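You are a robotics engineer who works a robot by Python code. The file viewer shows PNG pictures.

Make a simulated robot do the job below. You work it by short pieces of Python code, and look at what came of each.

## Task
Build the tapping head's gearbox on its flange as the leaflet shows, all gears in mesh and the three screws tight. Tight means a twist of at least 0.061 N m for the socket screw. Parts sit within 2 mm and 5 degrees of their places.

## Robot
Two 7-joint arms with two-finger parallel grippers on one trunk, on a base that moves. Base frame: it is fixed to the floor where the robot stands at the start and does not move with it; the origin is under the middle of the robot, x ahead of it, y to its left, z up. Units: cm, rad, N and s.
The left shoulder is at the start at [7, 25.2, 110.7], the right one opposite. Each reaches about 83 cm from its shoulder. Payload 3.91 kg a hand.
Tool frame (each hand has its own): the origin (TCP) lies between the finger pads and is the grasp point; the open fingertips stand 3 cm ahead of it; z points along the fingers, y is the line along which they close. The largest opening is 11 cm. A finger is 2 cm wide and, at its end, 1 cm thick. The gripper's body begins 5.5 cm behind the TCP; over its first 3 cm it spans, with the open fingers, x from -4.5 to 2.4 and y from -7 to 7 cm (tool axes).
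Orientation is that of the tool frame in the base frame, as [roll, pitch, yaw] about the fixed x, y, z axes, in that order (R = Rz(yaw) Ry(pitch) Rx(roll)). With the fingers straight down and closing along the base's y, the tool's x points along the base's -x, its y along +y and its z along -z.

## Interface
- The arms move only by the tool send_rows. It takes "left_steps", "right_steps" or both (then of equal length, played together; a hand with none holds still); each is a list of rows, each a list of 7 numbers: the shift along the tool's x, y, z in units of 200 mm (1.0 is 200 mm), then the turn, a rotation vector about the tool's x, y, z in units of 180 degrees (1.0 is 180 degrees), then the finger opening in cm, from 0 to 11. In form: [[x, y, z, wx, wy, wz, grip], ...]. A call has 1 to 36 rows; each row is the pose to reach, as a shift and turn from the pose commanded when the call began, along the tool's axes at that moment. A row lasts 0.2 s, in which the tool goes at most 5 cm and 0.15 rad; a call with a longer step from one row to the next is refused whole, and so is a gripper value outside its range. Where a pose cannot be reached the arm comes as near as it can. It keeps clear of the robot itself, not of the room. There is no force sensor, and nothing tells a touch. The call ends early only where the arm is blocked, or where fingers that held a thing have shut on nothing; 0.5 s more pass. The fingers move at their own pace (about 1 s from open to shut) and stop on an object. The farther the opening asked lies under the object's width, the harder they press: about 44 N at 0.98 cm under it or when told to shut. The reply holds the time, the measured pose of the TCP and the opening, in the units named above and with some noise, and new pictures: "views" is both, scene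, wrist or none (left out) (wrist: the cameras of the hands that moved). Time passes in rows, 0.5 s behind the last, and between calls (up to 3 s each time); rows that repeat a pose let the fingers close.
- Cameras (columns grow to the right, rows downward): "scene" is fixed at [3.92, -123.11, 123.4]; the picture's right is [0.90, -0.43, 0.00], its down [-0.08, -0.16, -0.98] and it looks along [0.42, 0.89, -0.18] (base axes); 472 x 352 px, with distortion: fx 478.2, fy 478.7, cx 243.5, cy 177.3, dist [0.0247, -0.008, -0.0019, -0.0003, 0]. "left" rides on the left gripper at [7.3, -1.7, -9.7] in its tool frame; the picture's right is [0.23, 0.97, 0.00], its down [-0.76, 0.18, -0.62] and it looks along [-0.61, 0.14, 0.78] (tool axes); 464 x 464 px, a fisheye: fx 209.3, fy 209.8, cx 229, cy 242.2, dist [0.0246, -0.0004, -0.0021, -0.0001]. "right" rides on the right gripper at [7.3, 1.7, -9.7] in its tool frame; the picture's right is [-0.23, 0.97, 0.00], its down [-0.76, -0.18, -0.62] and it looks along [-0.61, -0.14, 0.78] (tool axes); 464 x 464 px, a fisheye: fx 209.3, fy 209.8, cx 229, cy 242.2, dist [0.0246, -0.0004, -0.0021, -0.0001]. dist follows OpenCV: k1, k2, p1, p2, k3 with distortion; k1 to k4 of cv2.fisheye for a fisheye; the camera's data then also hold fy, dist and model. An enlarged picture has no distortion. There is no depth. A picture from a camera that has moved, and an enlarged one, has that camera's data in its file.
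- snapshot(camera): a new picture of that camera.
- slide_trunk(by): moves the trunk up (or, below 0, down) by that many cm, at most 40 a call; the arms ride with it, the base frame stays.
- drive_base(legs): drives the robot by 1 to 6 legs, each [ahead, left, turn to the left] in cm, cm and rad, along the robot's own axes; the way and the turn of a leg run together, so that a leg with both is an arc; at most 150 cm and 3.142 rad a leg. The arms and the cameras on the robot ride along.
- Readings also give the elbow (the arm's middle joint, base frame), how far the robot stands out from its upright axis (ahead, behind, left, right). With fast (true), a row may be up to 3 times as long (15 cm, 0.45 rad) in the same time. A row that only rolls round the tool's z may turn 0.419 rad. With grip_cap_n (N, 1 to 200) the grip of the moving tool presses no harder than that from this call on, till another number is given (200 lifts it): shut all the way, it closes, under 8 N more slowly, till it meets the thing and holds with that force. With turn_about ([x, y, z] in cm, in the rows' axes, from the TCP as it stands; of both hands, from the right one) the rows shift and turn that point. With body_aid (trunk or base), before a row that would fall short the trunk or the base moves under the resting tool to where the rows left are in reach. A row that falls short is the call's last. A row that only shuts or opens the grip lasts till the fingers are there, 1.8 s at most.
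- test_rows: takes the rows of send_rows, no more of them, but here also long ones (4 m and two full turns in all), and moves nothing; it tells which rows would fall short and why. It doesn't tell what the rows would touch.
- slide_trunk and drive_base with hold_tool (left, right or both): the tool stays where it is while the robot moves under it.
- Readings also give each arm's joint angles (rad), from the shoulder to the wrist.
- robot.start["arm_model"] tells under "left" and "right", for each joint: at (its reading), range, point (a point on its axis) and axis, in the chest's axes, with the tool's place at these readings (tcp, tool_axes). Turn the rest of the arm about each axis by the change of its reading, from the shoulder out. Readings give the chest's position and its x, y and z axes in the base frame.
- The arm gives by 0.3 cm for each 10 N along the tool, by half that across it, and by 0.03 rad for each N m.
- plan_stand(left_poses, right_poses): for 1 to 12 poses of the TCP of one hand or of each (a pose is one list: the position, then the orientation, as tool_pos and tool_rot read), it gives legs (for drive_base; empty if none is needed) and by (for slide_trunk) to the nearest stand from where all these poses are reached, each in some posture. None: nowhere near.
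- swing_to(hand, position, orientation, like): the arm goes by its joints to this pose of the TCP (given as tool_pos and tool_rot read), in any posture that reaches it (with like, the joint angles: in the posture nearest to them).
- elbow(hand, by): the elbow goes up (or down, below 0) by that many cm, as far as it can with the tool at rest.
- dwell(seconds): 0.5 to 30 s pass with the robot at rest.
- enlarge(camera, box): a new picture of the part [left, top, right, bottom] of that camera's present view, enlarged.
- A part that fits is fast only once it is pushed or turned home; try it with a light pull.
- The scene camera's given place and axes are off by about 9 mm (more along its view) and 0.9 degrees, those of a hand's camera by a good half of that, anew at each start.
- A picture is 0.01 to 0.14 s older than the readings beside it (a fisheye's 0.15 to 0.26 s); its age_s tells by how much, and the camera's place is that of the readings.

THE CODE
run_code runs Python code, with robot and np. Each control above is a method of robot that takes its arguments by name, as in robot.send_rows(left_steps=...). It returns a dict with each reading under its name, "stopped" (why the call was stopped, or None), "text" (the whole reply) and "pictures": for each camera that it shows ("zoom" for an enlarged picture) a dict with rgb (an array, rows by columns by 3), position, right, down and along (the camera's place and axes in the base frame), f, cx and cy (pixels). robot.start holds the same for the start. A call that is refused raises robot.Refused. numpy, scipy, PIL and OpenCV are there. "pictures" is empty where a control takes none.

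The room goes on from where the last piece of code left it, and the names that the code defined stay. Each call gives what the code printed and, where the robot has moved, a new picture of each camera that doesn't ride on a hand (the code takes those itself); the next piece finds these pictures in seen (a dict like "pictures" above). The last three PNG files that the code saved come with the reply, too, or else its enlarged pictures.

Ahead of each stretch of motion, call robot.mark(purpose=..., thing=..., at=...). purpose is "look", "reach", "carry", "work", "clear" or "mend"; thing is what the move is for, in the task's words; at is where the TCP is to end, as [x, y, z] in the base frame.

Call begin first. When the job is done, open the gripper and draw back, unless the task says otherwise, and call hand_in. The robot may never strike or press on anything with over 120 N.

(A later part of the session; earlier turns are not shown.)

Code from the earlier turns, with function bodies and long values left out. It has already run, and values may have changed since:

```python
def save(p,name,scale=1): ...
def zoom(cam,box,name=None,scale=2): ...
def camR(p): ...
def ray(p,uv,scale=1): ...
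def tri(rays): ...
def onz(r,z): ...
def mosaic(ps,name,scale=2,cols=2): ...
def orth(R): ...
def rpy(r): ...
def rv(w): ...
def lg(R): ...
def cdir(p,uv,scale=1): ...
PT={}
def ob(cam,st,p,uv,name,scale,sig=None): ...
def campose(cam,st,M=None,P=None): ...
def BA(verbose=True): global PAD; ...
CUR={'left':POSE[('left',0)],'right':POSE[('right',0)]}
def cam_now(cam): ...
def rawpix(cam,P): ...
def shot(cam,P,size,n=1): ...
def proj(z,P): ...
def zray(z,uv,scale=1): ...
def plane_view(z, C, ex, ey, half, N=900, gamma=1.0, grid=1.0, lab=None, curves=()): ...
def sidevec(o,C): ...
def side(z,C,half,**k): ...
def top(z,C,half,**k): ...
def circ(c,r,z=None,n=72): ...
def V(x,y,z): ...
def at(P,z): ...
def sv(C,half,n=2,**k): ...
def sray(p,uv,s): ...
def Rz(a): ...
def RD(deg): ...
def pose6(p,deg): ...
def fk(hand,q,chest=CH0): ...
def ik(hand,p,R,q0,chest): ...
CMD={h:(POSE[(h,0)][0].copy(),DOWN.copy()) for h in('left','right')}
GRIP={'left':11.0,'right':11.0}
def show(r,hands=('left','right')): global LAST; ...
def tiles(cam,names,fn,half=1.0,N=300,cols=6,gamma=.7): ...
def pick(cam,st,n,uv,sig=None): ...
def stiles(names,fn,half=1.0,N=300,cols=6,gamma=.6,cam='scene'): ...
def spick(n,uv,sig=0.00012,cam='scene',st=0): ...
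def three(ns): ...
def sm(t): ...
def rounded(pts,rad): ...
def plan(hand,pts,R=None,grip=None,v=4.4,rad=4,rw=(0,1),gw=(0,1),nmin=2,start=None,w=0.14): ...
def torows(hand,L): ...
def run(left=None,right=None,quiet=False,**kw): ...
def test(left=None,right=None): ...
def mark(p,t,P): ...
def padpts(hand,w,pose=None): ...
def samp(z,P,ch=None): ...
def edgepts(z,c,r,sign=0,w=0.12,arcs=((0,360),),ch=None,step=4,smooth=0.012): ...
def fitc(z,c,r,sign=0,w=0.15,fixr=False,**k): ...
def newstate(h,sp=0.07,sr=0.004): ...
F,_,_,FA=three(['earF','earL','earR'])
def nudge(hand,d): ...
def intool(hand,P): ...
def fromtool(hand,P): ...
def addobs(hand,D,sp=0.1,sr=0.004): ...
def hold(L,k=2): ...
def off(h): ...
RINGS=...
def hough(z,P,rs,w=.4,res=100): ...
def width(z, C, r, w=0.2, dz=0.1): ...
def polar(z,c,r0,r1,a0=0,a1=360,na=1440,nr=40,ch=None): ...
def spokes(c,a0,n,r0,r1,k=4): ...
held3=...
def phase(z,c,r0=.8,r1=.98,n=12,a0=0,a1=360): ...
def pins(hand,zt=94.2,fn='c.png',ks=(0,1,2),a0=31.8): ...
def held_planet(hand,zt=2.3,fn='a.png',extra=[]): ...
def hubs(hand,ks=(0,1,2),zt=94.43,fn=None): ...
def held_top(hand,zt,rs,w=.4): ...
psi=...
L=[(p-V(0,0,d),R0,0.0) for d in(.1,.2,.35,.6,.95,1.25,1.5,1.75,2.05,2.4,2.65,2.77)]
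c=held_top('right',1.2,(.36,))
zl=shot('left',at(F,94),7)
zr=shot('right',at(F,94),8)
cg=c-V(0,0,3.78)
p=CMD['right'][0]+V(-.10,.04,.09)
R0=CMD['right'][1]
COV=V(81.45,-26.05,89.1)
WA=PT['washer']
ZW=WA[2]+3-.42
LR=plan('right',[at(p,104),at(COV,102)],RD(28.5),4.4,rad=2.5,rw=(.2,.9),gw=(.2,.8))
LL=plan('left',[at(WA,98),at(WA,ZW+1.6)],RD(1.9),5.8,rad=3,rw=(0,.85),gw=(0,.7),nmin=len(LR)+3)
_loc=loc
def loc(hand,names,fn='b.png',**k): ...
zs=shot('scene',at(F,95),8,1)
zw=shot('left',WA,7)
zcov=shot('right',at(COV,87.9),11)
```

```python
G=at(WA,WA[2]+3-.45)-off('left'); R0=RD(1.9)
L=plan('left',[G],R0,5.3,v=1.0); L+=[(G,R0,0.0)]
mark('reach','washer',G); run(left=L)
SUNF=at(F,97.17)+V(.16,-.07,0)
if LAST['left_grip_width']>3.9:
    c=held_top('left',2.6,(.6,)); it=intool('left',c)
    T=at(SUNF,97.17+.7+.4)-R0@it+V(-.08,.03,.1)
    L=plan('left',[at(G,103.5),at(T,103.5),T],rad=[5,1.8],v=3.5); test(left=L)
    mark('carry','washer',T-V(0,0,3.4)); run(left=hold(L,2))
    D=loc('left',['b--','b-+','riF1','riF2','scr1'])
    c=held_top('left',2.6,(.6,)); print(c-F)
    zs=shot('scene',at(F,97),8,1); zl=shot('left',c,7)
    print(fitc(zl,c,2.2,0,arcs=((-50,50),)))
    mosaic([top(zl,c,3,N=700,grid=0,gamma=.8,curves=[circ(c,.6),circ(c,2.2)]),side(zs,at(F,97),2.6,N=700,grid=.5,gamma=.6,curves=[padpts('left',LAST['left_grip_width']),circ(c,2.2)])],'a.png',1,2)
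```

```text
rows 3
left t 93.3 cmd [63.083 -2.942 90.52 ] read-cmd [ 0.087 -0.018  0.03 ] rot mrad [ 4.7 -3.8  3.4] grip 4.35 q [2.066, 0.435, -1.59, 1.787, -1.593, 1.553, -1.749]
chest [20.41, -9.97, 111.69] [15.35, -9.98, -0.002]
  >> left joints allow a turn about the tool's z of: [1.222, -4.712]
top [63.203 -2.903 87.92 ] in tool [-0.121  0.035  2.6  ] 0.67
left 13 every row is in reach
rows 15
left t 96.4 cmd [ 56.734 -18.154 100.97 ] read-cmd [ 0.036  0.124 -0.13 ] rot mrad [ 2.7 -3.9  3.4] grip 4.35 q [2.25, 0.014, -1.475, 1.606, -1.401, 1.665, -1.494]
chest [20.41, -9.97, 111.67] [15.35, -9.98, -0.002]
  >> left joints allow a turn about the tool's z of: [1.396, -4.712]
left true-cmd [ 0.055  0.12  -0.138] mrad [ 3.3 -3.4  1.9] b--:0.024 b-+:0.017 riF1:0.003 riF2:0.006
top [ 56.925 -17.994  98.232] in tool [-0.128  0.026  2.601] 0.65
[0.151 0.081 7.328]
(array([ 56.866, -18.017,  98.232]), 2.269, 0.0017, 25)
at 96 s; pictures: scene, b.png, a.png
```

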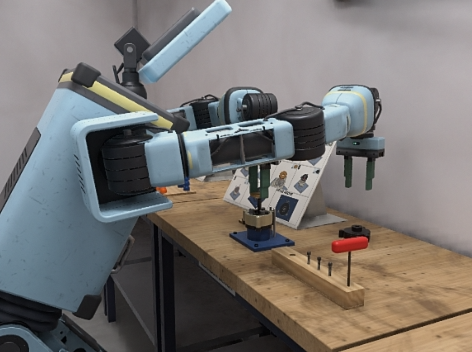

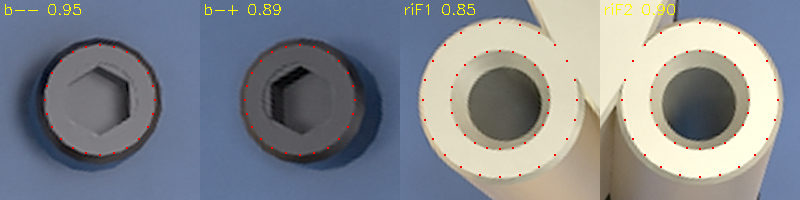

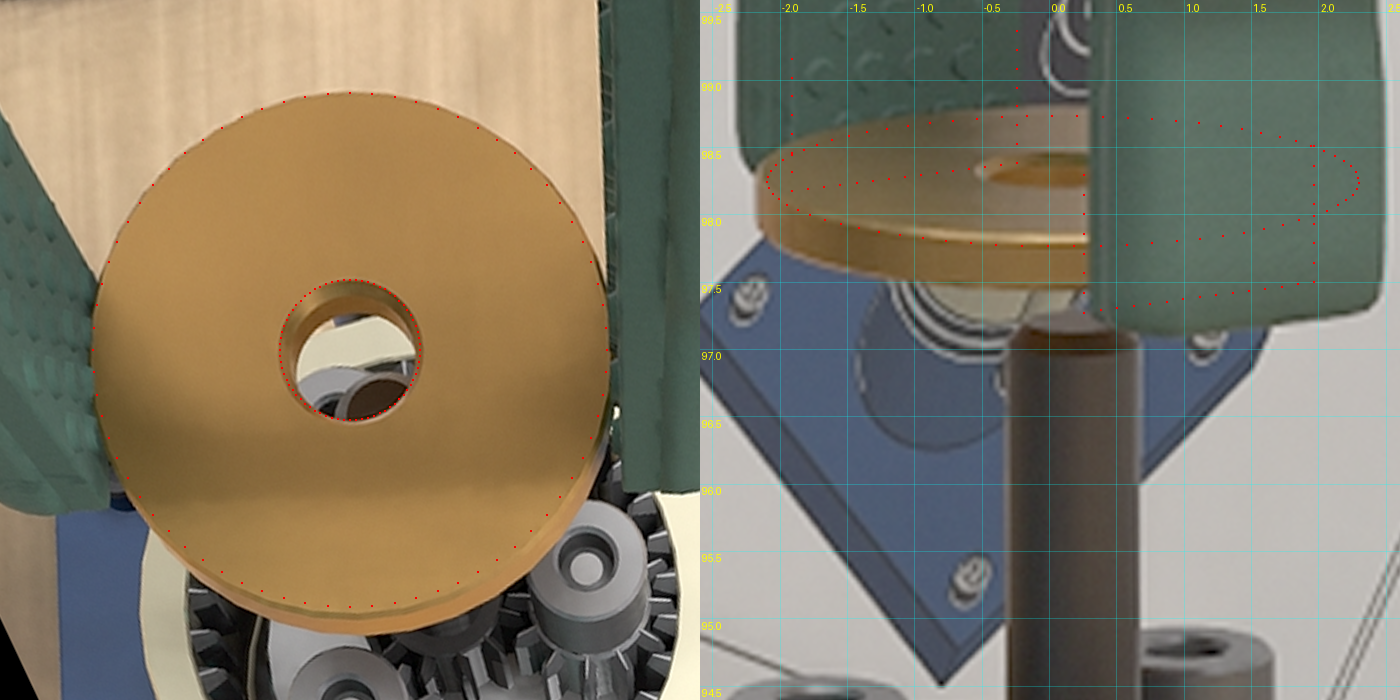

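```python
fs=fitc(shot('left',SUNF,2.5),SUNF,.36,1,w=.1,arcs=((-40,90),),fixr=True); print(fs,fs[0]-F)
d=fs[0]-(F+V(.11,.075,0)); d[2]=0; print(d)
assert np.linalg.norm(d)<.25
p=CMD['left'][0]+d; R0=CMD['left'][1]; back=at(F-fs[0],0)*.8
L=[(p-V(0,0,dz)+back*k,R0,0.0) for dz,k in((.15,0),(.4,0),(.65,0),(.9,0),(1.2,0),(1.7,.1),(2.3,.4),(2.85,.8),(3.2,1),(3.42,1))]
mark('carry','washer',L[-1][0]); run(left=hold(L,2))
D=loc('left',['b--','b-+','riF0','riF1','riF2'],None)
c=held_top('left',2.53,(.6,)); print(c-F)
zs=shot('scene',at(F,95),8,1); zl=shot('left',at(c,95.5),9)
print('sun',width(zs,at(F,96.6),.49,w=.3),hough(shot('left',SUNF,2.5),SUNF,(.36,))[0]-F)
mosaic([top(zl,c,3.5,N=700,grid=0,gamma=.8),side(zs,at(F,95),2.6,N=700,grid=.5,gamma=.6)],'a.png',1,2)
```

```text
(array([ 56.935, -18.109,  97.17 ]), 0.36, 0.002, 32) [ 0.161 -0.034  6.266]
[ 0.051 -0.109  0.   ]
rows 12
left t 98.9 cmd [ 56.656 -18.236  97.55 ] read-cmd [ 0.064 -0.014 -0.06 ] rot mrad [ 2.7 -3.9  3.4] grip 4.35 q [2.215, 0.012, -1.536, 1.627, -1.44, 1.604, -1.484]
chest [20.41, -9.97, 111.68] [15.35, -9.98, -0.002]
  >> left joints allow a turn about the tool's z of: [1.396, -4.712]
left true-cmd [ 0.048 -0.062 -0.029] mrad [ 4.1 -2.5  1.6] b--:0.031 b-+:0.014 riF0:0.006 riF1:0.006 riF2:0.009
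top [ 56.752 -18.283  94.991] in tool [-0.041  0.003  2.53 ] 0.52
[-0.023 -0.208  4.086]
sun (np.float64(-0.037), np.float64(0.347)) [-0.018 -0.291  6.266]
at 99 s; pictures: scene, a.png
```

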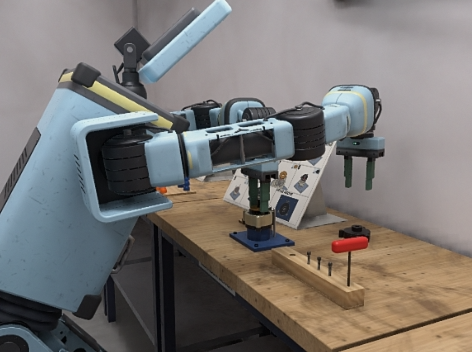

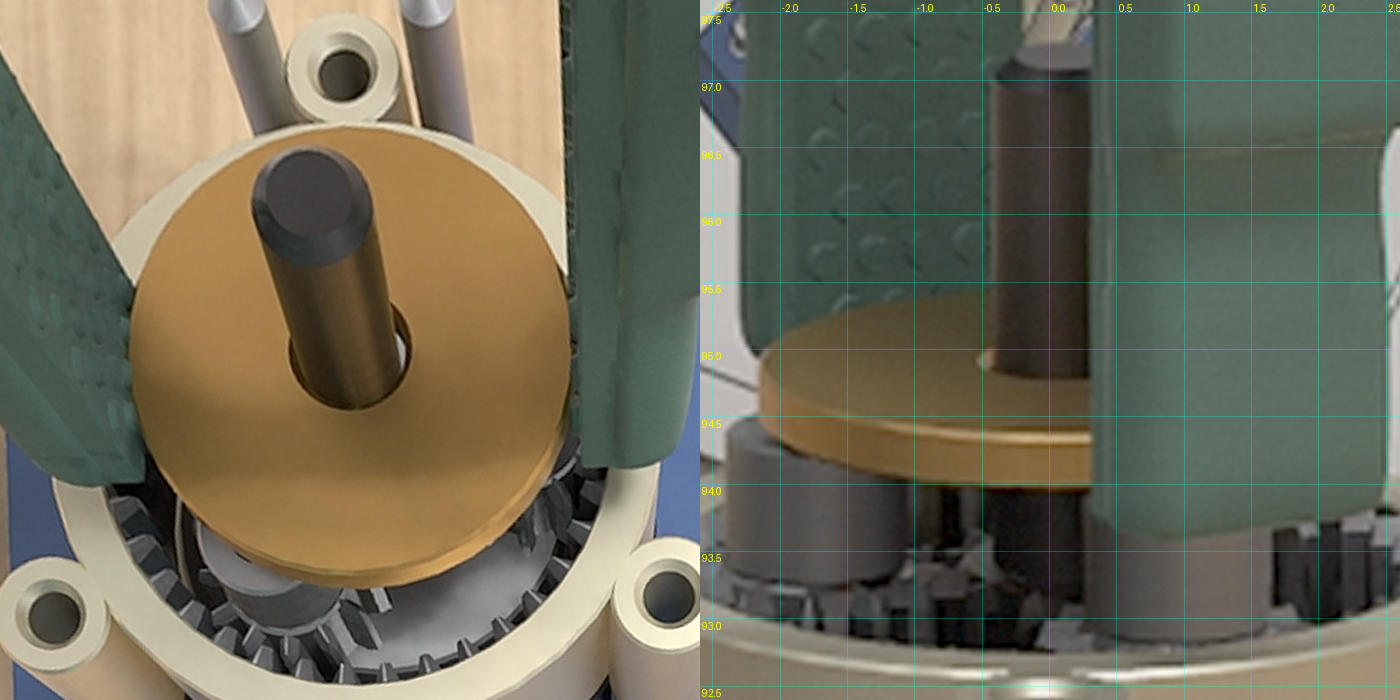

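```python
p=CMD['left'][0]+V(0,.09,.1); R0=CMD['left'][1]
mark('carry','washer',p); run(left=hold([(p,R0,0.0)],2))
D=loc('left',['b--','b-+','riF0','riF1','riF2'],None)
c=held_top('left',2.6,(.6,)); print(c-F)
print('sun',hough(shot('left',SUNF,2.5),SUNF,(.36,))[0]-F)
```

```text
rows 3
left t 99.6 cmd [ 56.656 -18.146  97.65 ] read-cmd [0.054 0.026 0.05 ] rot mrad [ 4.7 -3.8  3.4] grip 4.35 q [2.217, 0.014, -1.532, 1.627, -1.436, 1.607, -1.485]
chest [20.41, -9.97, 111.68] [15.35, -9.98, -0.002]
  >> left joints allow a turn about the tool's z of: [1.396, -4.712]
left true-cmd [ 0.078 -0.033 -0.02 ] mrad [ 4.4 -2.3  1.4] b--:0.027 b-+:0.012 riF0:0.008 riF1:0.007 riF2:0.008
top [ 56.85  -18.176  95.03 ] in tool [-0.11  -0.013  2.6  ] 0.51
[ 0.076 -0.101  4.126]
sun [ 0.058 -0.051  6.266]
at 100 s; pictures: scene, 645_zoom.png, 646_zoom.png, 647_zoom.png
```

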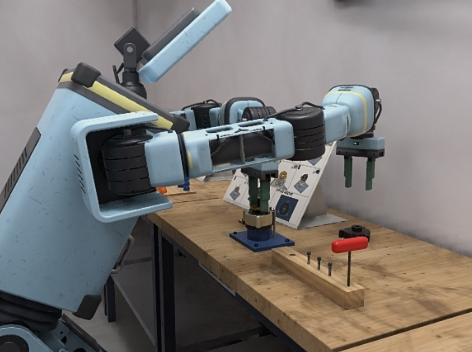

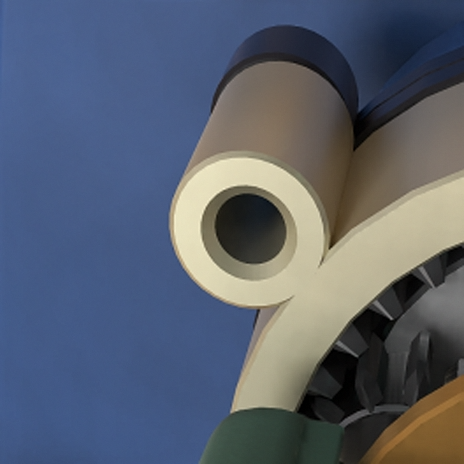

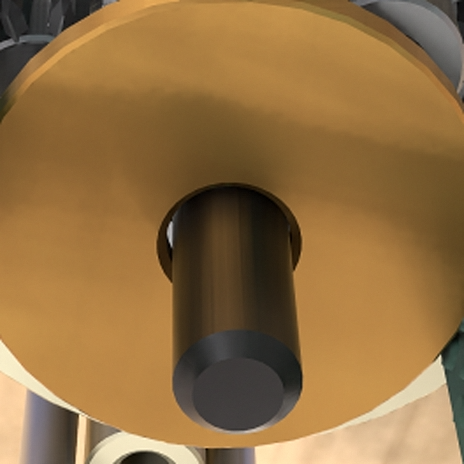

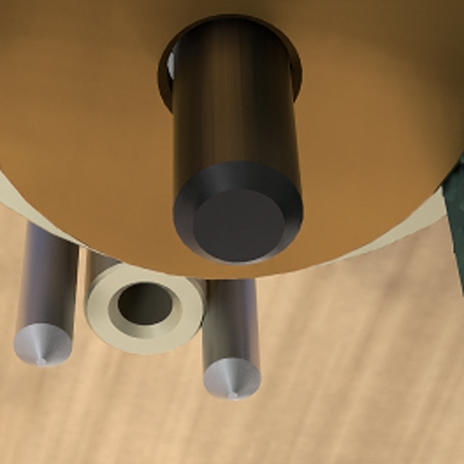

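```python
addobs('left',D)
E=[hough(shot('right',P,3),P,RINGS['cv'],.3)[0] for P in (V(85.03,-24.1,87.9),V(78.12,-24.06,87.9),V(81.55,-30.06,87.9))]
cc,rr,_,CVA=three(E); print(cc,rr,CVA)
for k in range(3): PT['cv%d'%k]=E[k]
p=CMD['left'][0]+V(0,0,-.1); R0=CMD['left'][1]
mark('clear','washer',V(53,8,103))
run(left=[(p,R0,0.0),(p,R0,5.2)],quiet=True)
ZC=87.9+.2+3
LL=plan('left',[at(p,103),V(53,8,103)],RD(-20),rad=2,rw=(.25,.9))
LR=plan('right',[at(cc,ZC+2.0)],RD(CVA),4.0,nmin=len(LL)); test(LL,LR)
mark('reach','cover',at(cc,ZC)); run(hold(LL,2),hold(LR,2))
D=loc('right',['cv0','cv1','cv2'])
print(intool('right',cc))
DL=loc('left',['b++','b-+','riF0','riF1','riF2','scr1','scr3'],'c.png')
zs=shot('scene',at(cc,89),8,1); zl=shot('left',at(F,95),11)
print('sun',hough(shot('left',SUNF,2.5),SUNF,(.36,))[0]-F)
mosaic([side(zs,at(cc,89),2.6,N=700,grid=.5,gamma=.6,curves=[padpts('right',LAST['right_grip_width'])]),side(zl,at(F,95),4,N=700,grid=0)],'a.png',1,2)
```

```text
[ 81.587 -26.076  87.9  ] [3.989 3.986 3.982] 29.834961889586413
left 11 every row is in reach
right 11 every row is in reach
rows 13
left t 103.2 cmd [ 53.   8. 103.] read-cmd [ 0.08 -0.06  0.11] rot mrad [-0.2  1.1  6.5] grip 5.18 q [2.222, 0.817, -1.332, 2.231, -1.281, 1.777, -2.026]
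right t 103.2 cmd [ 81.587 -26.076  93.1  ] read-cmd [-0.057  0.056  0.03 ] rot mrad [-2.5 -4.9 -6.1] grip 4.13 q [2.082, 0.279, -1.517, 0.915, 1.534, -1.613, 0.115]
chest [20.4, -9.96, 111.71] [15.35, -9.98, -0.002]
  >> left joints allow a turn about the tool's z of: [1.047, -5.236]
  >> right joints allow a turn about the tool's z of: [2.793, -2.967]
right true-cmd [-0.09  -0.037  0.038] mrad [-1.2 -2.7 -2.8] cv0:0.002 cv1:0.003 cv2:0.002
[-0.088  0.     5.238]
left true-cmd [ 0.13  -0.     0.045] mrad [1.1 0.8 2.9] b++:0.026 b-+:0.029 riF0:0.011 riF1:0.009 riF2:0.005
sun [ 0.068 -0.172  6.266]
at 103 s; pictures: scene, b.png, c.png, a.png
```

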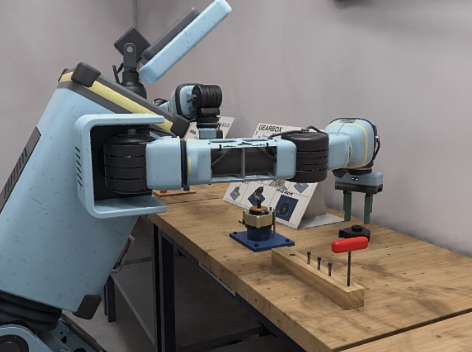

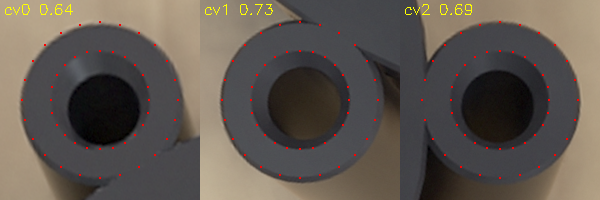

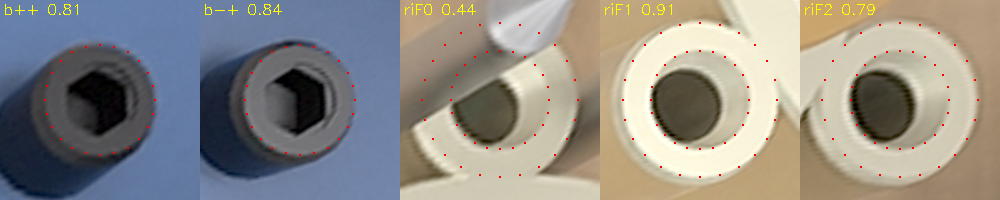

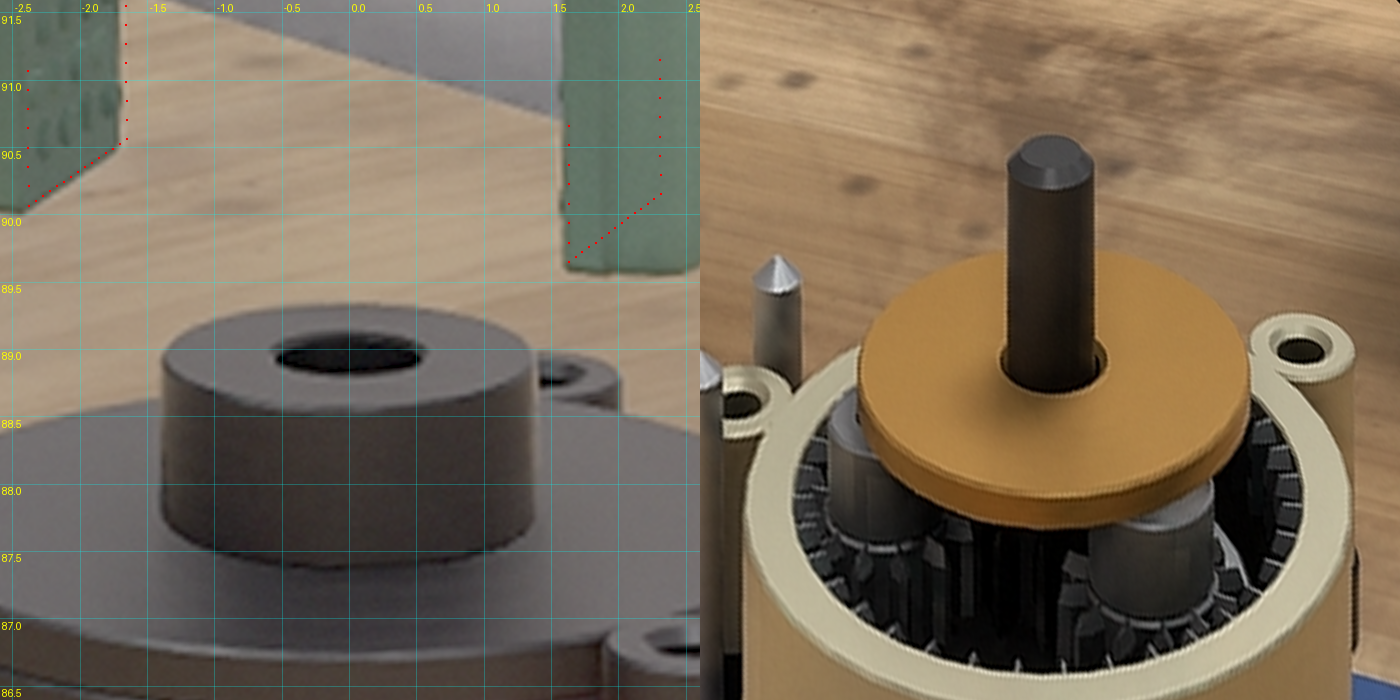

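```python
zs=shot('scene',at(F,95),8,2); zl=shot('left',at(F,96),4)
def lat2(a,b,C,cams=('scene','left')):
    A=np.array([sidevec(cam_now(c)[0],C)[:2] for c in cams]); return np.append(np.linalg.solve(A,[a,b]),0)
ws,wl=width(zs,at(F,96.6),.49,w=.3),width(zl,at(F,96.6),.49,w=.3); print('sun',ws,wl,lat2(ws[0],wl[0],F))
G=at(cc,91.0)-off('right'); R0=RD(CVA+.15)
L=plan('right',[G],R0,3.6,v=1.2); L+=[(G,R0,0.0)]
mark('reach','cover',G); run(right=L)
if LAST['right_grip_width']>2.3:
    c,am=held3('right',3.2); it=intool('right',c); print(it)
    psi=CVA+.15+FA-am; R1=RD(psi); T=at(F,101.4-3.2)-R1@it+V(.08,-.08,0)
    L=plan('right',[at(G,104.5),at(T,104.5),T],R1,rad=[7,1.5],v=3.8,rw=(.2,.85)); test(right=L)
    mark('carry','cover',T-V(0,0,2.8)); run(right=hold(L,2))
    D=loc('right',['b--','b-+','riF1','riF2'])
    c,am=held3('right',3.2); print(c-F,am)
    DL=loc('left',['b++','b-+','riF0','riF1','riF2'],None)
    zs=shot('scene',at(F,95),13,1); zl=shot('left',at(F,95),12)
    mosaic([side(zs,at(F,95),5,grid=1,gamma=.7,curves=[circ(c,3.4)]),side(zl,at(F,95),5,grid=1,gamma=.8,curves=[circ(c,3.4)])],'a.png',1)
```

```text
sun (np.float64(0.078), np.float64(0.472)) (np.float64(0.006), np.float64(0.493)) [ 0.037 -0.1    0.   ]
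rows 3
right t 104.5 cmd [ 81.677 -26.039  90.962] read-cmd [-0.007 -0.131 -0.062] rot mrad [-3.1 -1.8  1.3] grip 2.72 q [2.046, 0.274, -1.518, 0.901, 1.515, -1.581, 0.098]
chest [20.39, -9.96, 111.71] [15.35, -9.98, -0.002]
  >> right joints allow a turn about the tool's z of: [2.793, -2.967]
held [ 81.746 -26.011  87.762] [4.045 4.05  4.047] [ 29.969 -90.038 149.908] 29.94624641105591 scaled [ 81.667 -26.033  87.905]
[-0.074 -0.01   3.2  ]
right 16 every row is in reach
rows 18
right t 108.2 cmd [ 56.78  -18.147 101.4  ] read-cmd [-0.02  -0.023  0.05 ] rot mrad [ 3.6 -0.9  1.1] grip 2.72 q [2.218, 0.489, -1.421, 1.991, 1.773, -1.712, 1.491]
chest [20.4, -9.97, 111.72] [15.35, -9.98, -0.002]
  >> right joints allow a turn about the tool's z of: [1.571, -4.538]
right true-cmd [-0.022 -0.014  0.027] mrad [ 3.8 -1.5 -0.2] b--:0.017 b-+:0.019 riF1:0.002 riF2:0.006
held [ 56.84  -18.159  98.227] [4.046 4.049 4.046] [   1.902 -118.128  121.848] 1.8743273355602326 scaled [ 56.76  -18.141  98.37 ]
[ 0.066 -0.083  7.323] 1.8743273355602326
left true-cmd [ 0.121 -0.072  0.003] mrad [1.  0.3 3.6] b++:0.038 b-+:0.040 riF0:0.021 riF1:0.009 riF2:0.020
at 108 s; pictures: scene, b.png, a.png
```

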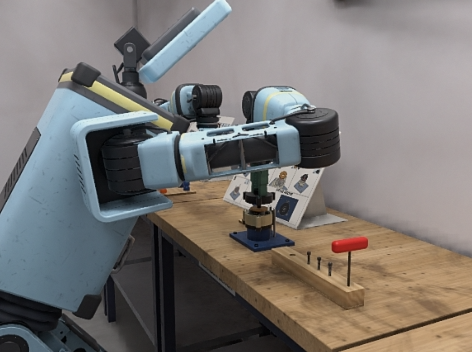

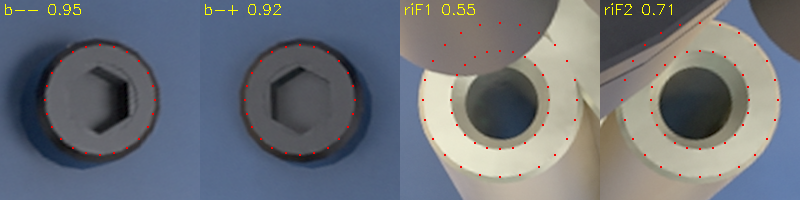

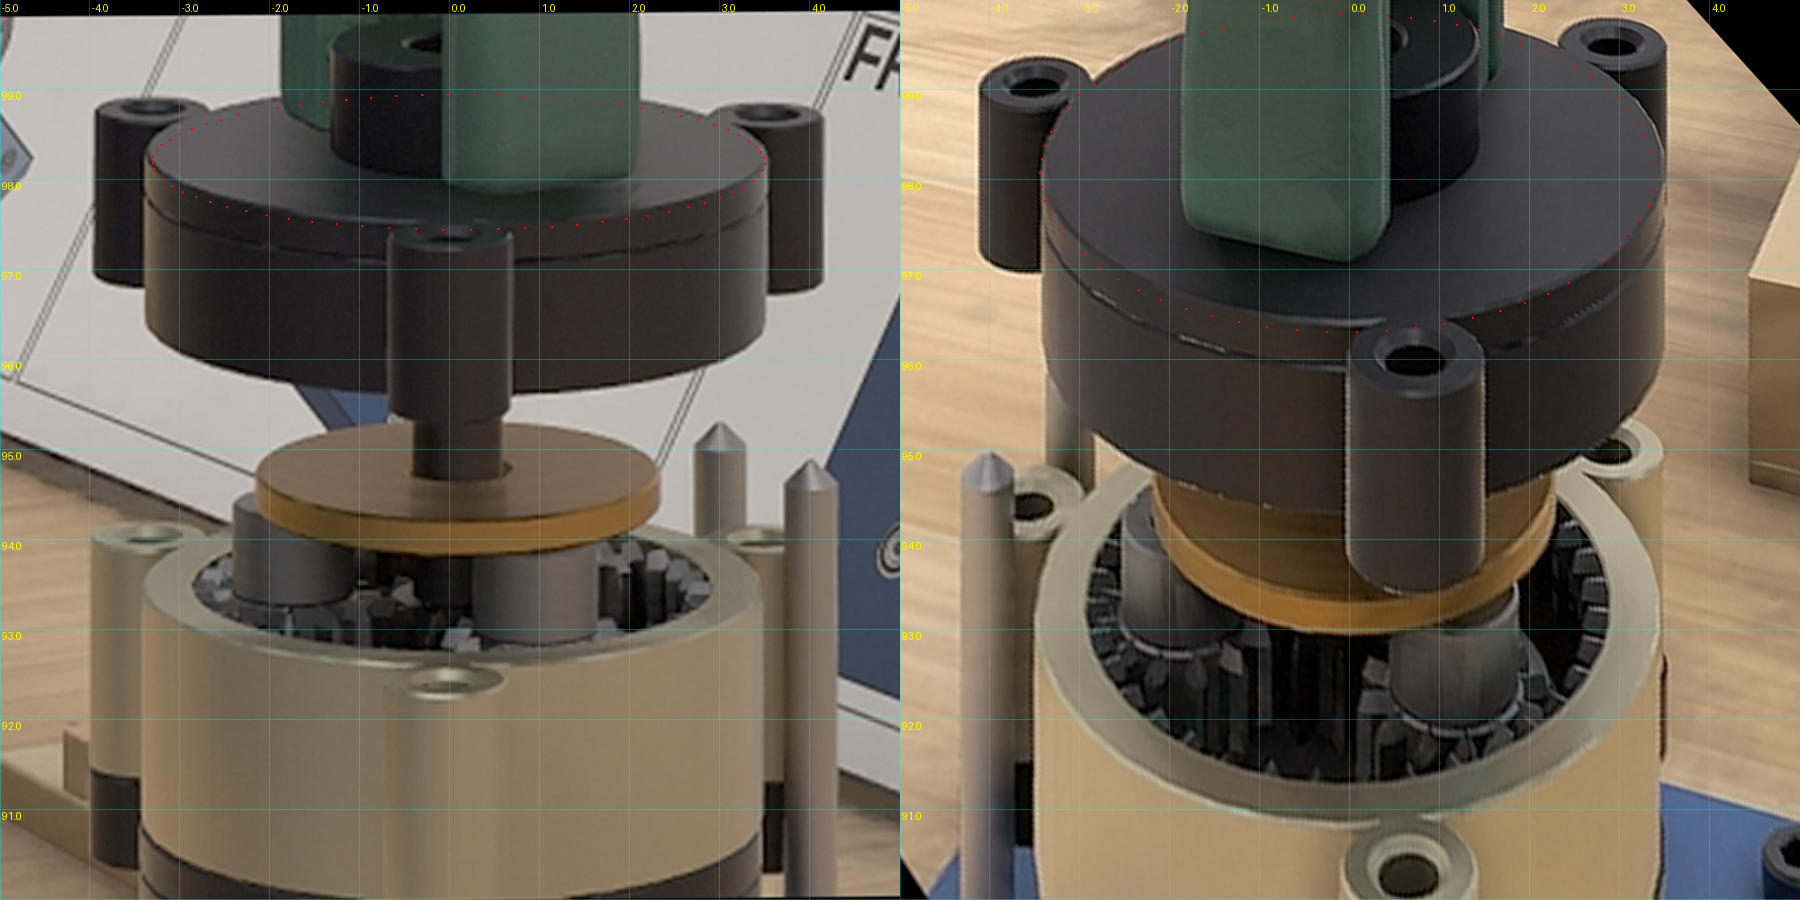

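```python
p=CMD['right'][0]+V(.02,0,0); R0=CMD['right'][1]; back=V(0,.06,0)
L=[(p-V(0,0,dz)+back*k,R0,0.0) for dz,k in((.2,0),(.5,0),(.75,0),(1.0,0),(1.3,.5),(1.65,1),(2.0,1),(2.35,1),(2.6,1))]
mark('carry','cover',L[-1][0]-V(0,0,.3)); run(right=hold(L,2))
D=loc('right',['b--','b-+','scr1','scr2','scr3'],None)
c,am=held3('right',3.09); print(c-F,am)
DL=loc('left',['b++','b-+'],None)
zs=shot('scene',at(F,94),13,2); zl=shot('left',at(F,94),12,2)
for nm,zz in(('cover',94.6),('ring',92.5),('flange',90.4)): print(nm,width(zs,at(F,zz),3.44,w=.15),width(zl,at(F,zz),3.44,w=.2))
mosaic([side(zs,at(F,93.5),4.6,grid=1,gamma=.6),side(zl,at(F,93.5),4.6,grid=1,gamma=.7)],'a.png',1)
```

```text
rows 11
right t 110.5 cmd [ 56.8   -18.087  98.8  ] read-cmd [-0.02  -0.003  0.02 ] rot mrad [ 1.6 -0.9  1.1] grip 2.72 q [2.175, 0.49, -1.45, 2.012, 1.717, -1.681, 1.499]
chest [20.4, -9.97, 111.72] [15.35, -9.98, -0.002]
  >> right joints allow a turn about the tool's z of: [1.571, -4.363]
right true-cmd [-0.041  0.077  0.05 ] mrad [ 1.3 -0.4  0.3] b--:0.009 b-+:0.007 scr1:0.004
held [ 56.783 -18.003  95.76 ] [4.025 4.013 4.013] [   1.821 -118.279  121.914] 1.8186037489605764 scaled [ 56.754 -17.997  95.811]
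[0.008 0.072 4.856] 1.8186037489605764
left true-cmd [ 0.161 -0.036 -0.056] mrad [-0.1  0.6  3.3] b++:0.001 b-+:0.001
cover (np.float64(-0.021), np.float64(3.461)) (np.float64(-0.029), np.float64(3.479))
ring (np.float64(0.014), np.float64(3.454)) (np.float64(-0.02), np.float64(3.518))
flange (np.float64(0.0), np.float64(3.458)) (np.float64(-0.051), np.float64(3.468))
at 111 s; pictures: scene, a.png
```

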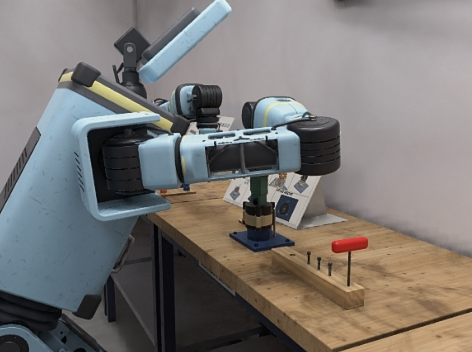

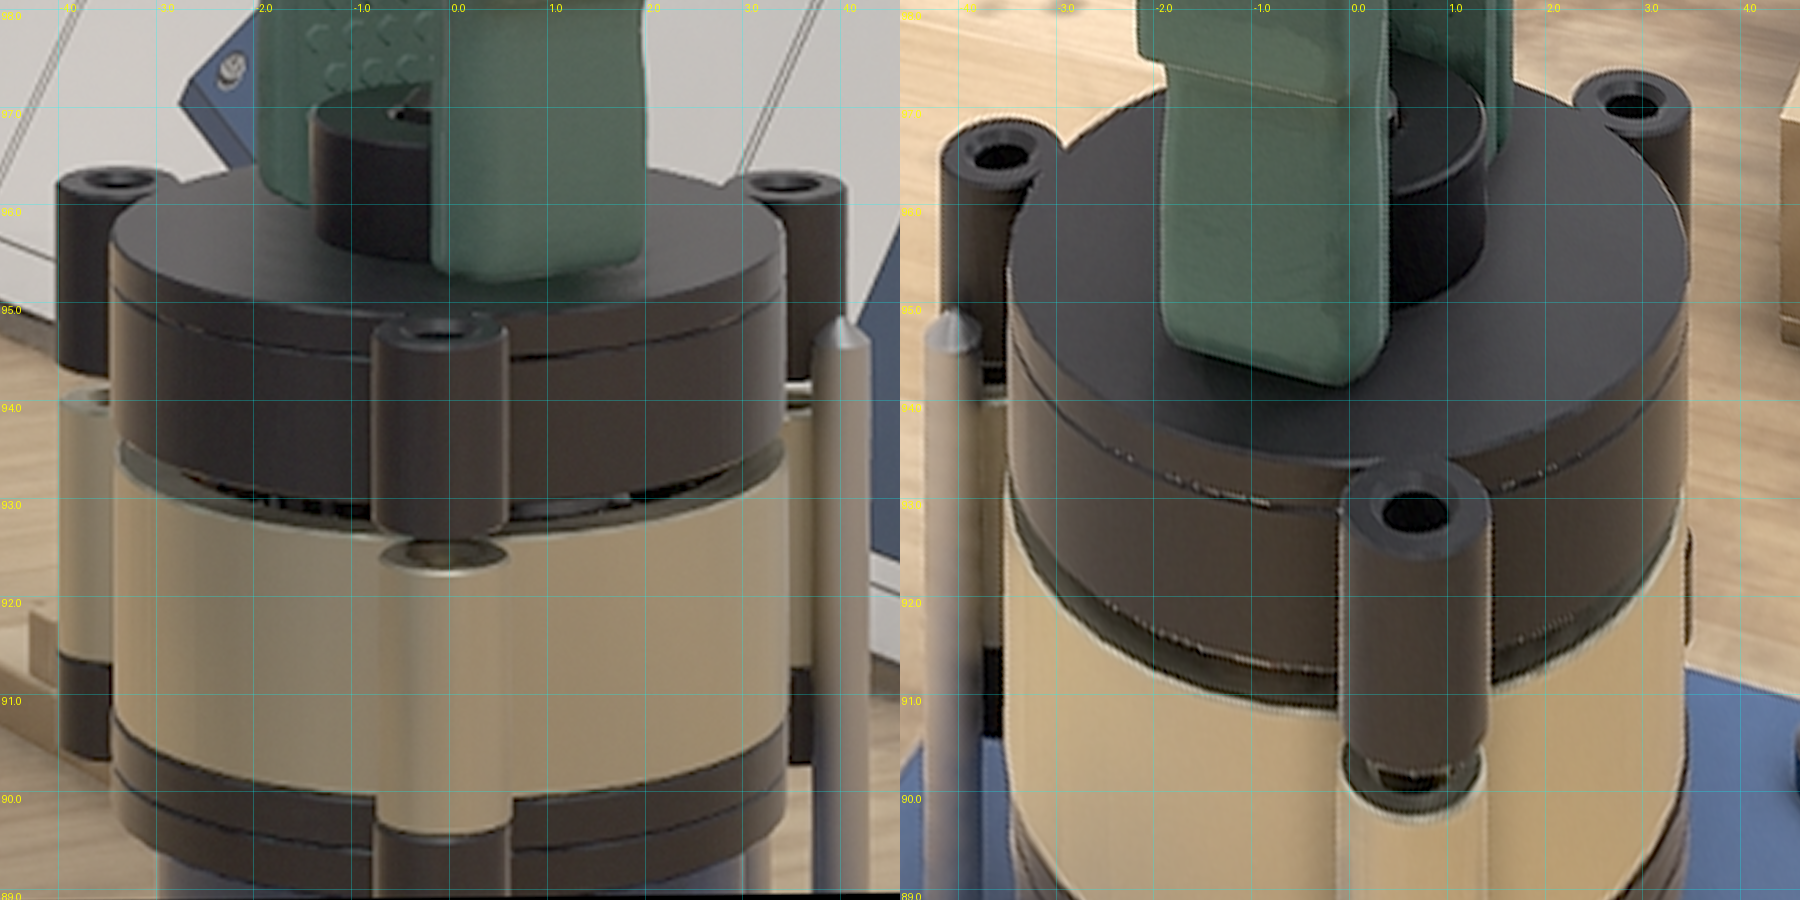

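```python
p=CMD['right'][0].copy(); R0=CMD['right'][1]
L=[(p-V(0,0,dz),R0,0.0) for dz in(.2,.4)]
mark('carry','cover',L[-1][0]); run(right=hold(L,2))
D=loc('right',['b--','b-+','scr1'],None)
c,am=held3('right',3.09); print(c-F,am)
zs=shot('scene',at(F,94),13,2); zl=shot('left',at(F,94),12,2)
for nm,zz in(('cover',94.4),('ring',92.5),('flange',90.4)): print(nm,width(zs,at(F,zz),3.44,w=.15),width(zl,at(F,zz),3.44,w=.2))
mosaic([side(zs,at(F,93.5),4.6,grid=1,gamma=.6),side(zl,at(F,92.5),4.6,grid=1,gamma=.7)],'a.png',1)
```

```text
rows 4
right t 111.4 cmd [ 56.8   -18.087  98.4  ] read-cmd [0.06  0.057 0.15 ] rot mrad [ 0.6  1.  -0.9] grip 2.72 q [2.168, 0.49, -1.454, 2.012, 1.709, -1.679, 1.497]
chest [20.4, -9.96, 111.72] [15.35, -9.98, -0.002]
  >> right joints allow a turn about the tool's z of: [1.571, -4.363]
right true-cmd [-0.018  0.067  0.095] mrad [0.1 0.7 0.9] b--:0.003 b-+:0.002 scr1:0.007
held [ 56.799 -18.017  95.405] [4.017 4.012 4.012] [   1.897 -118.145  121.933] 1.8949545983063179 scaled [ 56.776 -18.012  95.447]
[0.025 0.058 4.501] 1.8949545983063179
cover (np.float64(-0.012), np.float64(3.458)) (np.float64(-0.029), np.float64(3.479))
ring (np.float64(0.014), np.float64(3.454)) (np.float64(-0.015), np.float64(3.516))
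flange (np.float64(0.002), np.float64(3.456)) (np.float64(-0.047), np.float64(3.464))
at 111 s; pictures: scene, a.png
```

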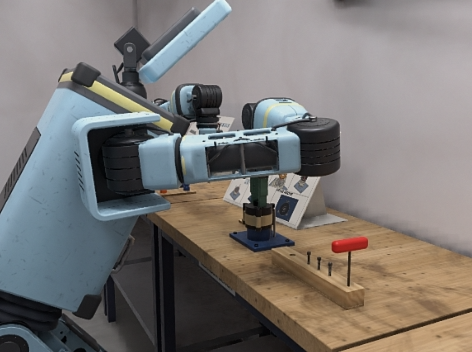

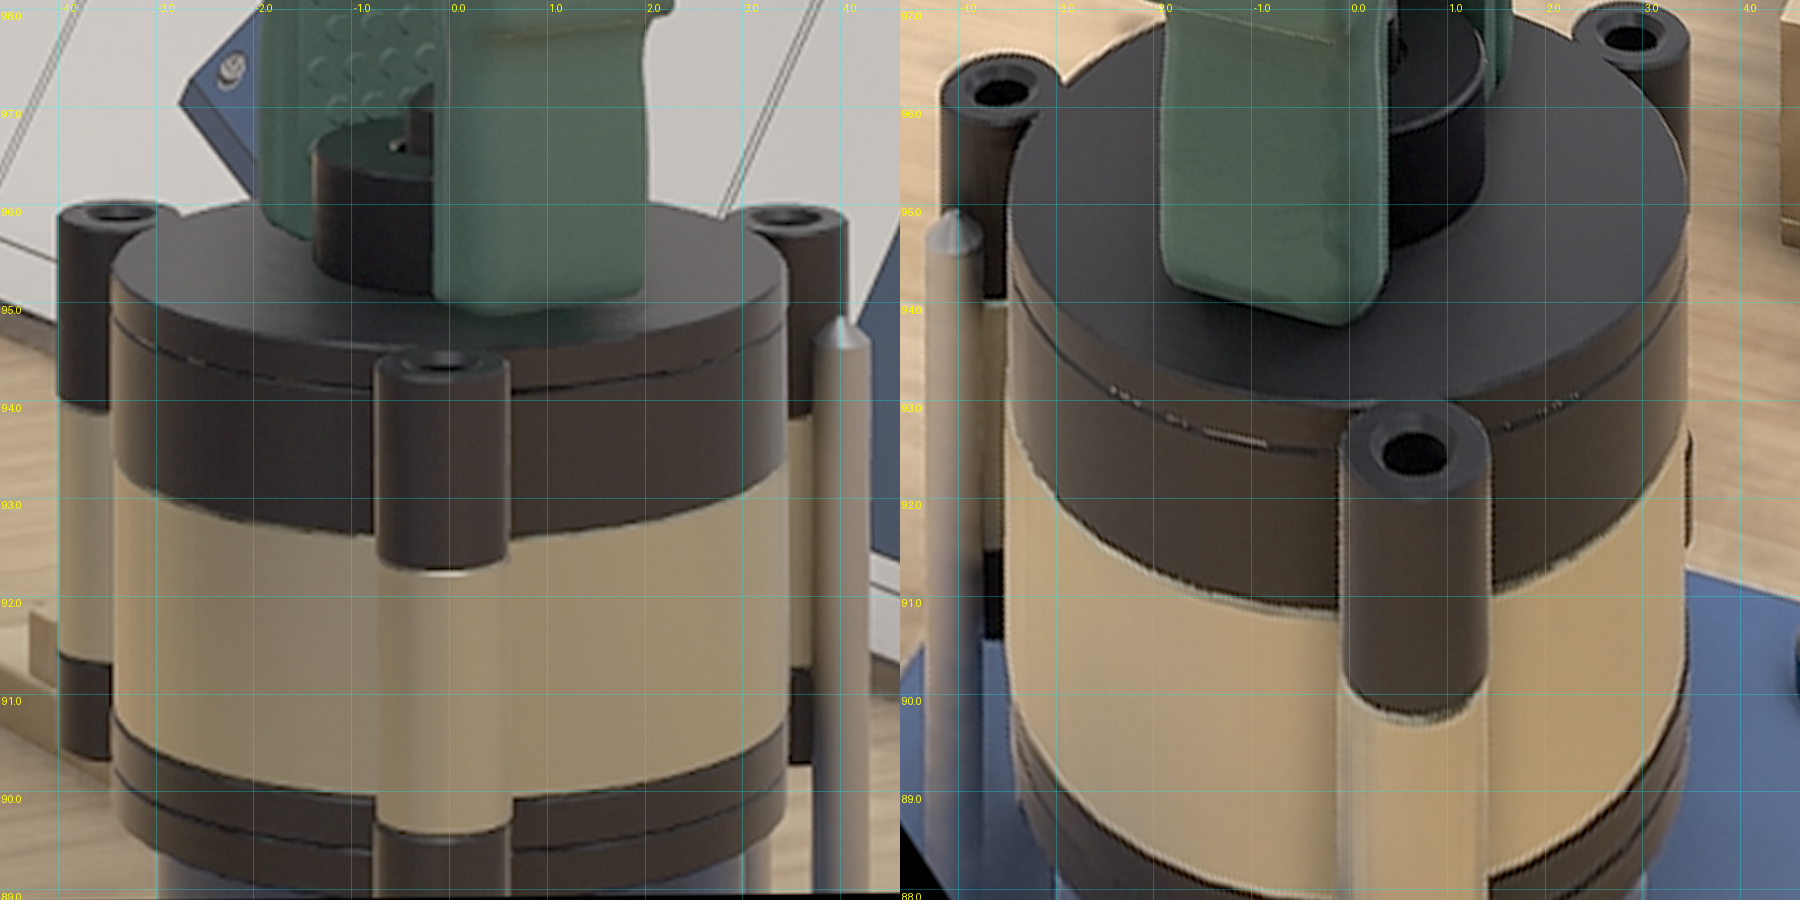

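```python
ZCV=95.43
for k,n in enumerate(('earF','earL','earR')): PT['cvF%d'%k]=at(PT[n],ZCV)+V(.01,.05,0)
def psi_of(R): return np.degrees(np.arctan2(-R[1,0],-R[0,0]))
PSI={'right':psi}
def plan2(pts,psi1,grip=None,v=4.4,rad=4,rw=(0,1),gw=(0,1),nmin=2,hand='right',start=None):
    # path with an even turn about the vertical of any size (rw: window in time)
    p0,a0,g0=start or (CMD[hand][0],PSI[hand],GRIP[hand]); grip=g0 if grip is None else grip
    P,s=rounded([p0]+list(pts),rad)
    for n in range(nmin,200):
        t=np.arange(n+1)/n; u=sm(t); Q=np.stack([np.interp(u*s[-1],s,P[:,k]) for k in range(3)],-1)
        x=np.clip((t-rw[0])/(rw[1]-rw[0]),0,1); e=.12
        a=np.where(x<e,x*x/2/e,np.where(x>1-e,1-e-(1-x)**2/2/e,x-e/2))/(1-e)
        g=g0+(grip-g0)*np.clip((u-gw[0])/(gw[1]-gw[0]),0,1)
        if np.linalg.norm(np.diff(Q,axis=0),axis=1).max()<=v and np.diff(a).max()*abs(np.radians(psi1-a0))<=.147: break
    return [(Q[i],RD(a0+(psi1-a0)*a[i]),float(g[i])) for i in range(1,n+1)]
p=CMD['right'][0]+V(0,0,.04); R0=CMD['right'][1]
mark('clear','cover',at(p,103))
run(right=[(p,R0,3.6)],quiet=True)
S=PT['scr1']; ZSC=S[2]+3-.6
L=plan2([at(p,103),at(S,101.5),at(S,ZSC+1.7)],120,2.2,rad=[2,4],rw=(.12,.97),gw=(.3,.8)); test(right=L)
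mark('reach','screw',at(S,ZSC)); run(right=hold(L,2)); PSI['right']=120
D=loc('right',['scr1','scr2','scr3'])
print(intool('right',S))
DL=loc('left',['b++','b-+','cvF0','cvF1','cvF2'],'c.png')
zs=shot('scene',at(S,92),7,1)
mosaic([side(zs,at(S,92),2.5,N=700,grid=.5,gamma=.6,curves=[padpts('right',LAST['right_grip_width'])])],'a.png',1,1)
```

```text
right 19 every row is in reach
rows 21
right t 116.4 cmd [ 54.618 -44.672  95.917] read-cmd [0.072 0.132 0.173] rot mrad [-0.4  2.7 -4.8] grip 2.21 q [1.936, 1.299, -1.267, 2.21, 1.639, -1.728, -1.185]
chest [20.4, -10.02, 111.86] [15.35, -9.98, -0.002]
  >> right joints allow a turn about the tool's z of: [4.189, -1.745]
right true-cmd [0.087 0.084 0.029] mrad [-0.5  1.4 -3.3] scr1:0.021 scr2:0.021 scr3:0.008
[0.031 0.112 4.129]
left true-cmd [ 0.155 -0.033  0.006] mrad [0.7 2.1 4.2] b++:0.020 b-+:0.028 cvF0:0.010 cvF1:0.008 cvF2:0.013
at 116 s; pictures: scene, b.png, c.png, a.png
```

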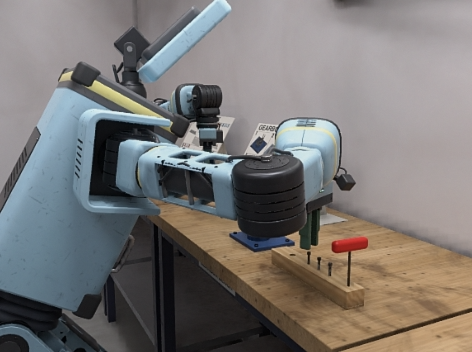

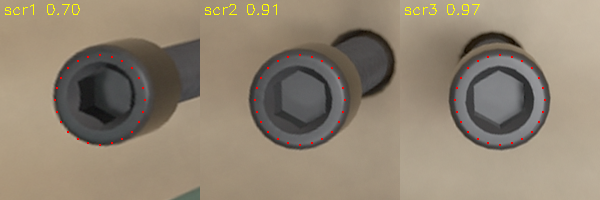

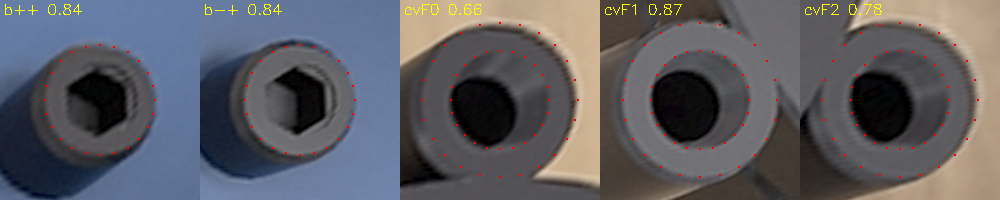

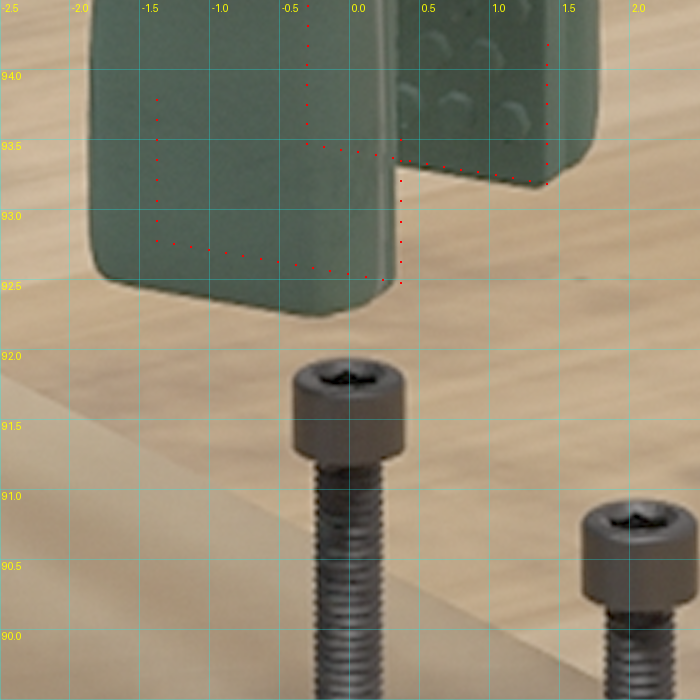

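```python
G=at(S,ZSC)-off('right')*V(.6,.6,1); R0=CMD['right'][1]
L=plan('right',[G],R0,1.8,v=1.0); L+=[(G,R0,0.0)]
mark('reach','screw',G); run(right=L,grip_cap_n=30)
def screw_hover(H,fn='a.png'):
    D=loc('right',['b--','b-+','b++','b+-','cvF0','cvF1','cvF2'])
    c=held_top('right',2.4,(.36,)); print('head-hole',c-H)
    DL=loc('left',['b++','b-+','cvF0','cvF1','cvF2'],None)
    zs=shot('scene',at(H,98),9,1); zl=shot('left',at(H,98),7); zr=shot('right',at(H,97),5)
    for zz in(96.3,96.8,98,99.5): print(zz,'scene',width(zs,at(H,zz),.24,w=.23),'left',width(zl,at(H,zz),.24,w=.23),'right',width(zr,at(H,zz),.24,w=.23))
    ax=[np.array([at(H,z) for z in np.arange(95.43,102,.25)]),circ(H,.395,n=20)]
    mosaic([side(z,at(H,98),3.3,N=700,grid=0,gamma=.6,curves=ax) for z in(zs,zl,zr)],fn,.9,3)
    return c
if LAST['right_grip_width']>.4:
    c=held_top('right',2.4,(.36,)); it=intool('right',c)
    H=PT['cvF1']; T=at(H,ZCV+.7+5.5)-RD(245)@it
    L=plan2([at(G,106.5),at(T,106.5),T],245,rad=[8,1.2],rw=(.2,.97)); test(right=L)
    mark('carry','screw',T-V(0,0,5.2)); run(right=hold(L,2)); PSI['right']=245
    c=screw_hover(H)
```

```text
rows 3
right t 118.1 cmd [ 54.565 -44.722  94.188] read-cmd [0.115 0.032 0.062] rot mrad [ 0.1  1.9 -4.8] grip 0.68 q [1.897, 1.307, -1.285, 2.217, 1.599, -1.689, -1.19]
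chest [20.4, -10.02, 111.86] [15.35, -9.98, -0.002]
  >> right joints allow a turn about the tool's z of: [4.189, -1.745]
top [ 54.559 -44.692  91.788] in tool [-0.03 -0.01  2.4 ] 0.42
right 22 every row is in reach
rows 24
right t 123.0 cmd [ 54.698 -14.601 104.03 ] read-cmd [0.072 0.001 0.11 ] rot mrad [-2.5 -0.6 -4.5] grip 0.68 q [2.265, 0.375, -1.375, 1.962, 1.831, -1.749, -2.648]
chest [20.43, -9.89, 111.57] [15.35, -9.98, -0.002]
  >> right joints allow a turn about the tool's z of: [5.934, -0.349]
right true-cmd [ 0.149 -0.019  0.029] mrad [-2.2 -0.9 -4.3] b-+:0.019 b++:0.021 b+-:0.033 cvF0:0.006 cvF1:0.007 cvF2:0.014
top [ 54.787 -14.56  101.659] in tool [ 0.033 -0.084  2.4  ] 0.48
head-hole [0.111 0.064 6.229]
left true-cmd [ 0.157 -0.041  0.024] mrad [0.4 1.9 4.4] b++:0.021 b-+:0.028 cvF0:0.011 cvF1:0.006 cvF2:0.016
96.3 scene (np.float64(0.093), np.float64(0.223)) left (np.float64(0.024), np.float64(0.106)) right (np.float64(-0.143), np.float64(0.306))
96.8 scene (np.float64(0.096), np.float64(0.229)) left (np.float64(-0.12), np.float64(0.254)) right (np.float64(-0.119), np.float64(0.273))
98 scene (np.float64(0.108), np.float64(0.229)) left (np.float64(-0.129), np.float64(0.254)) right (np.float64(0.054), np.float64(0.091))
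99.5 scene (np.float64(0.117), np.float64(0.226)) left (np.float64(-0.134), np.float64(0.243)) right (np.float64(-0.098), np.float64(0.228))
at 123 s; pictures: scene, b.png, a.png
```

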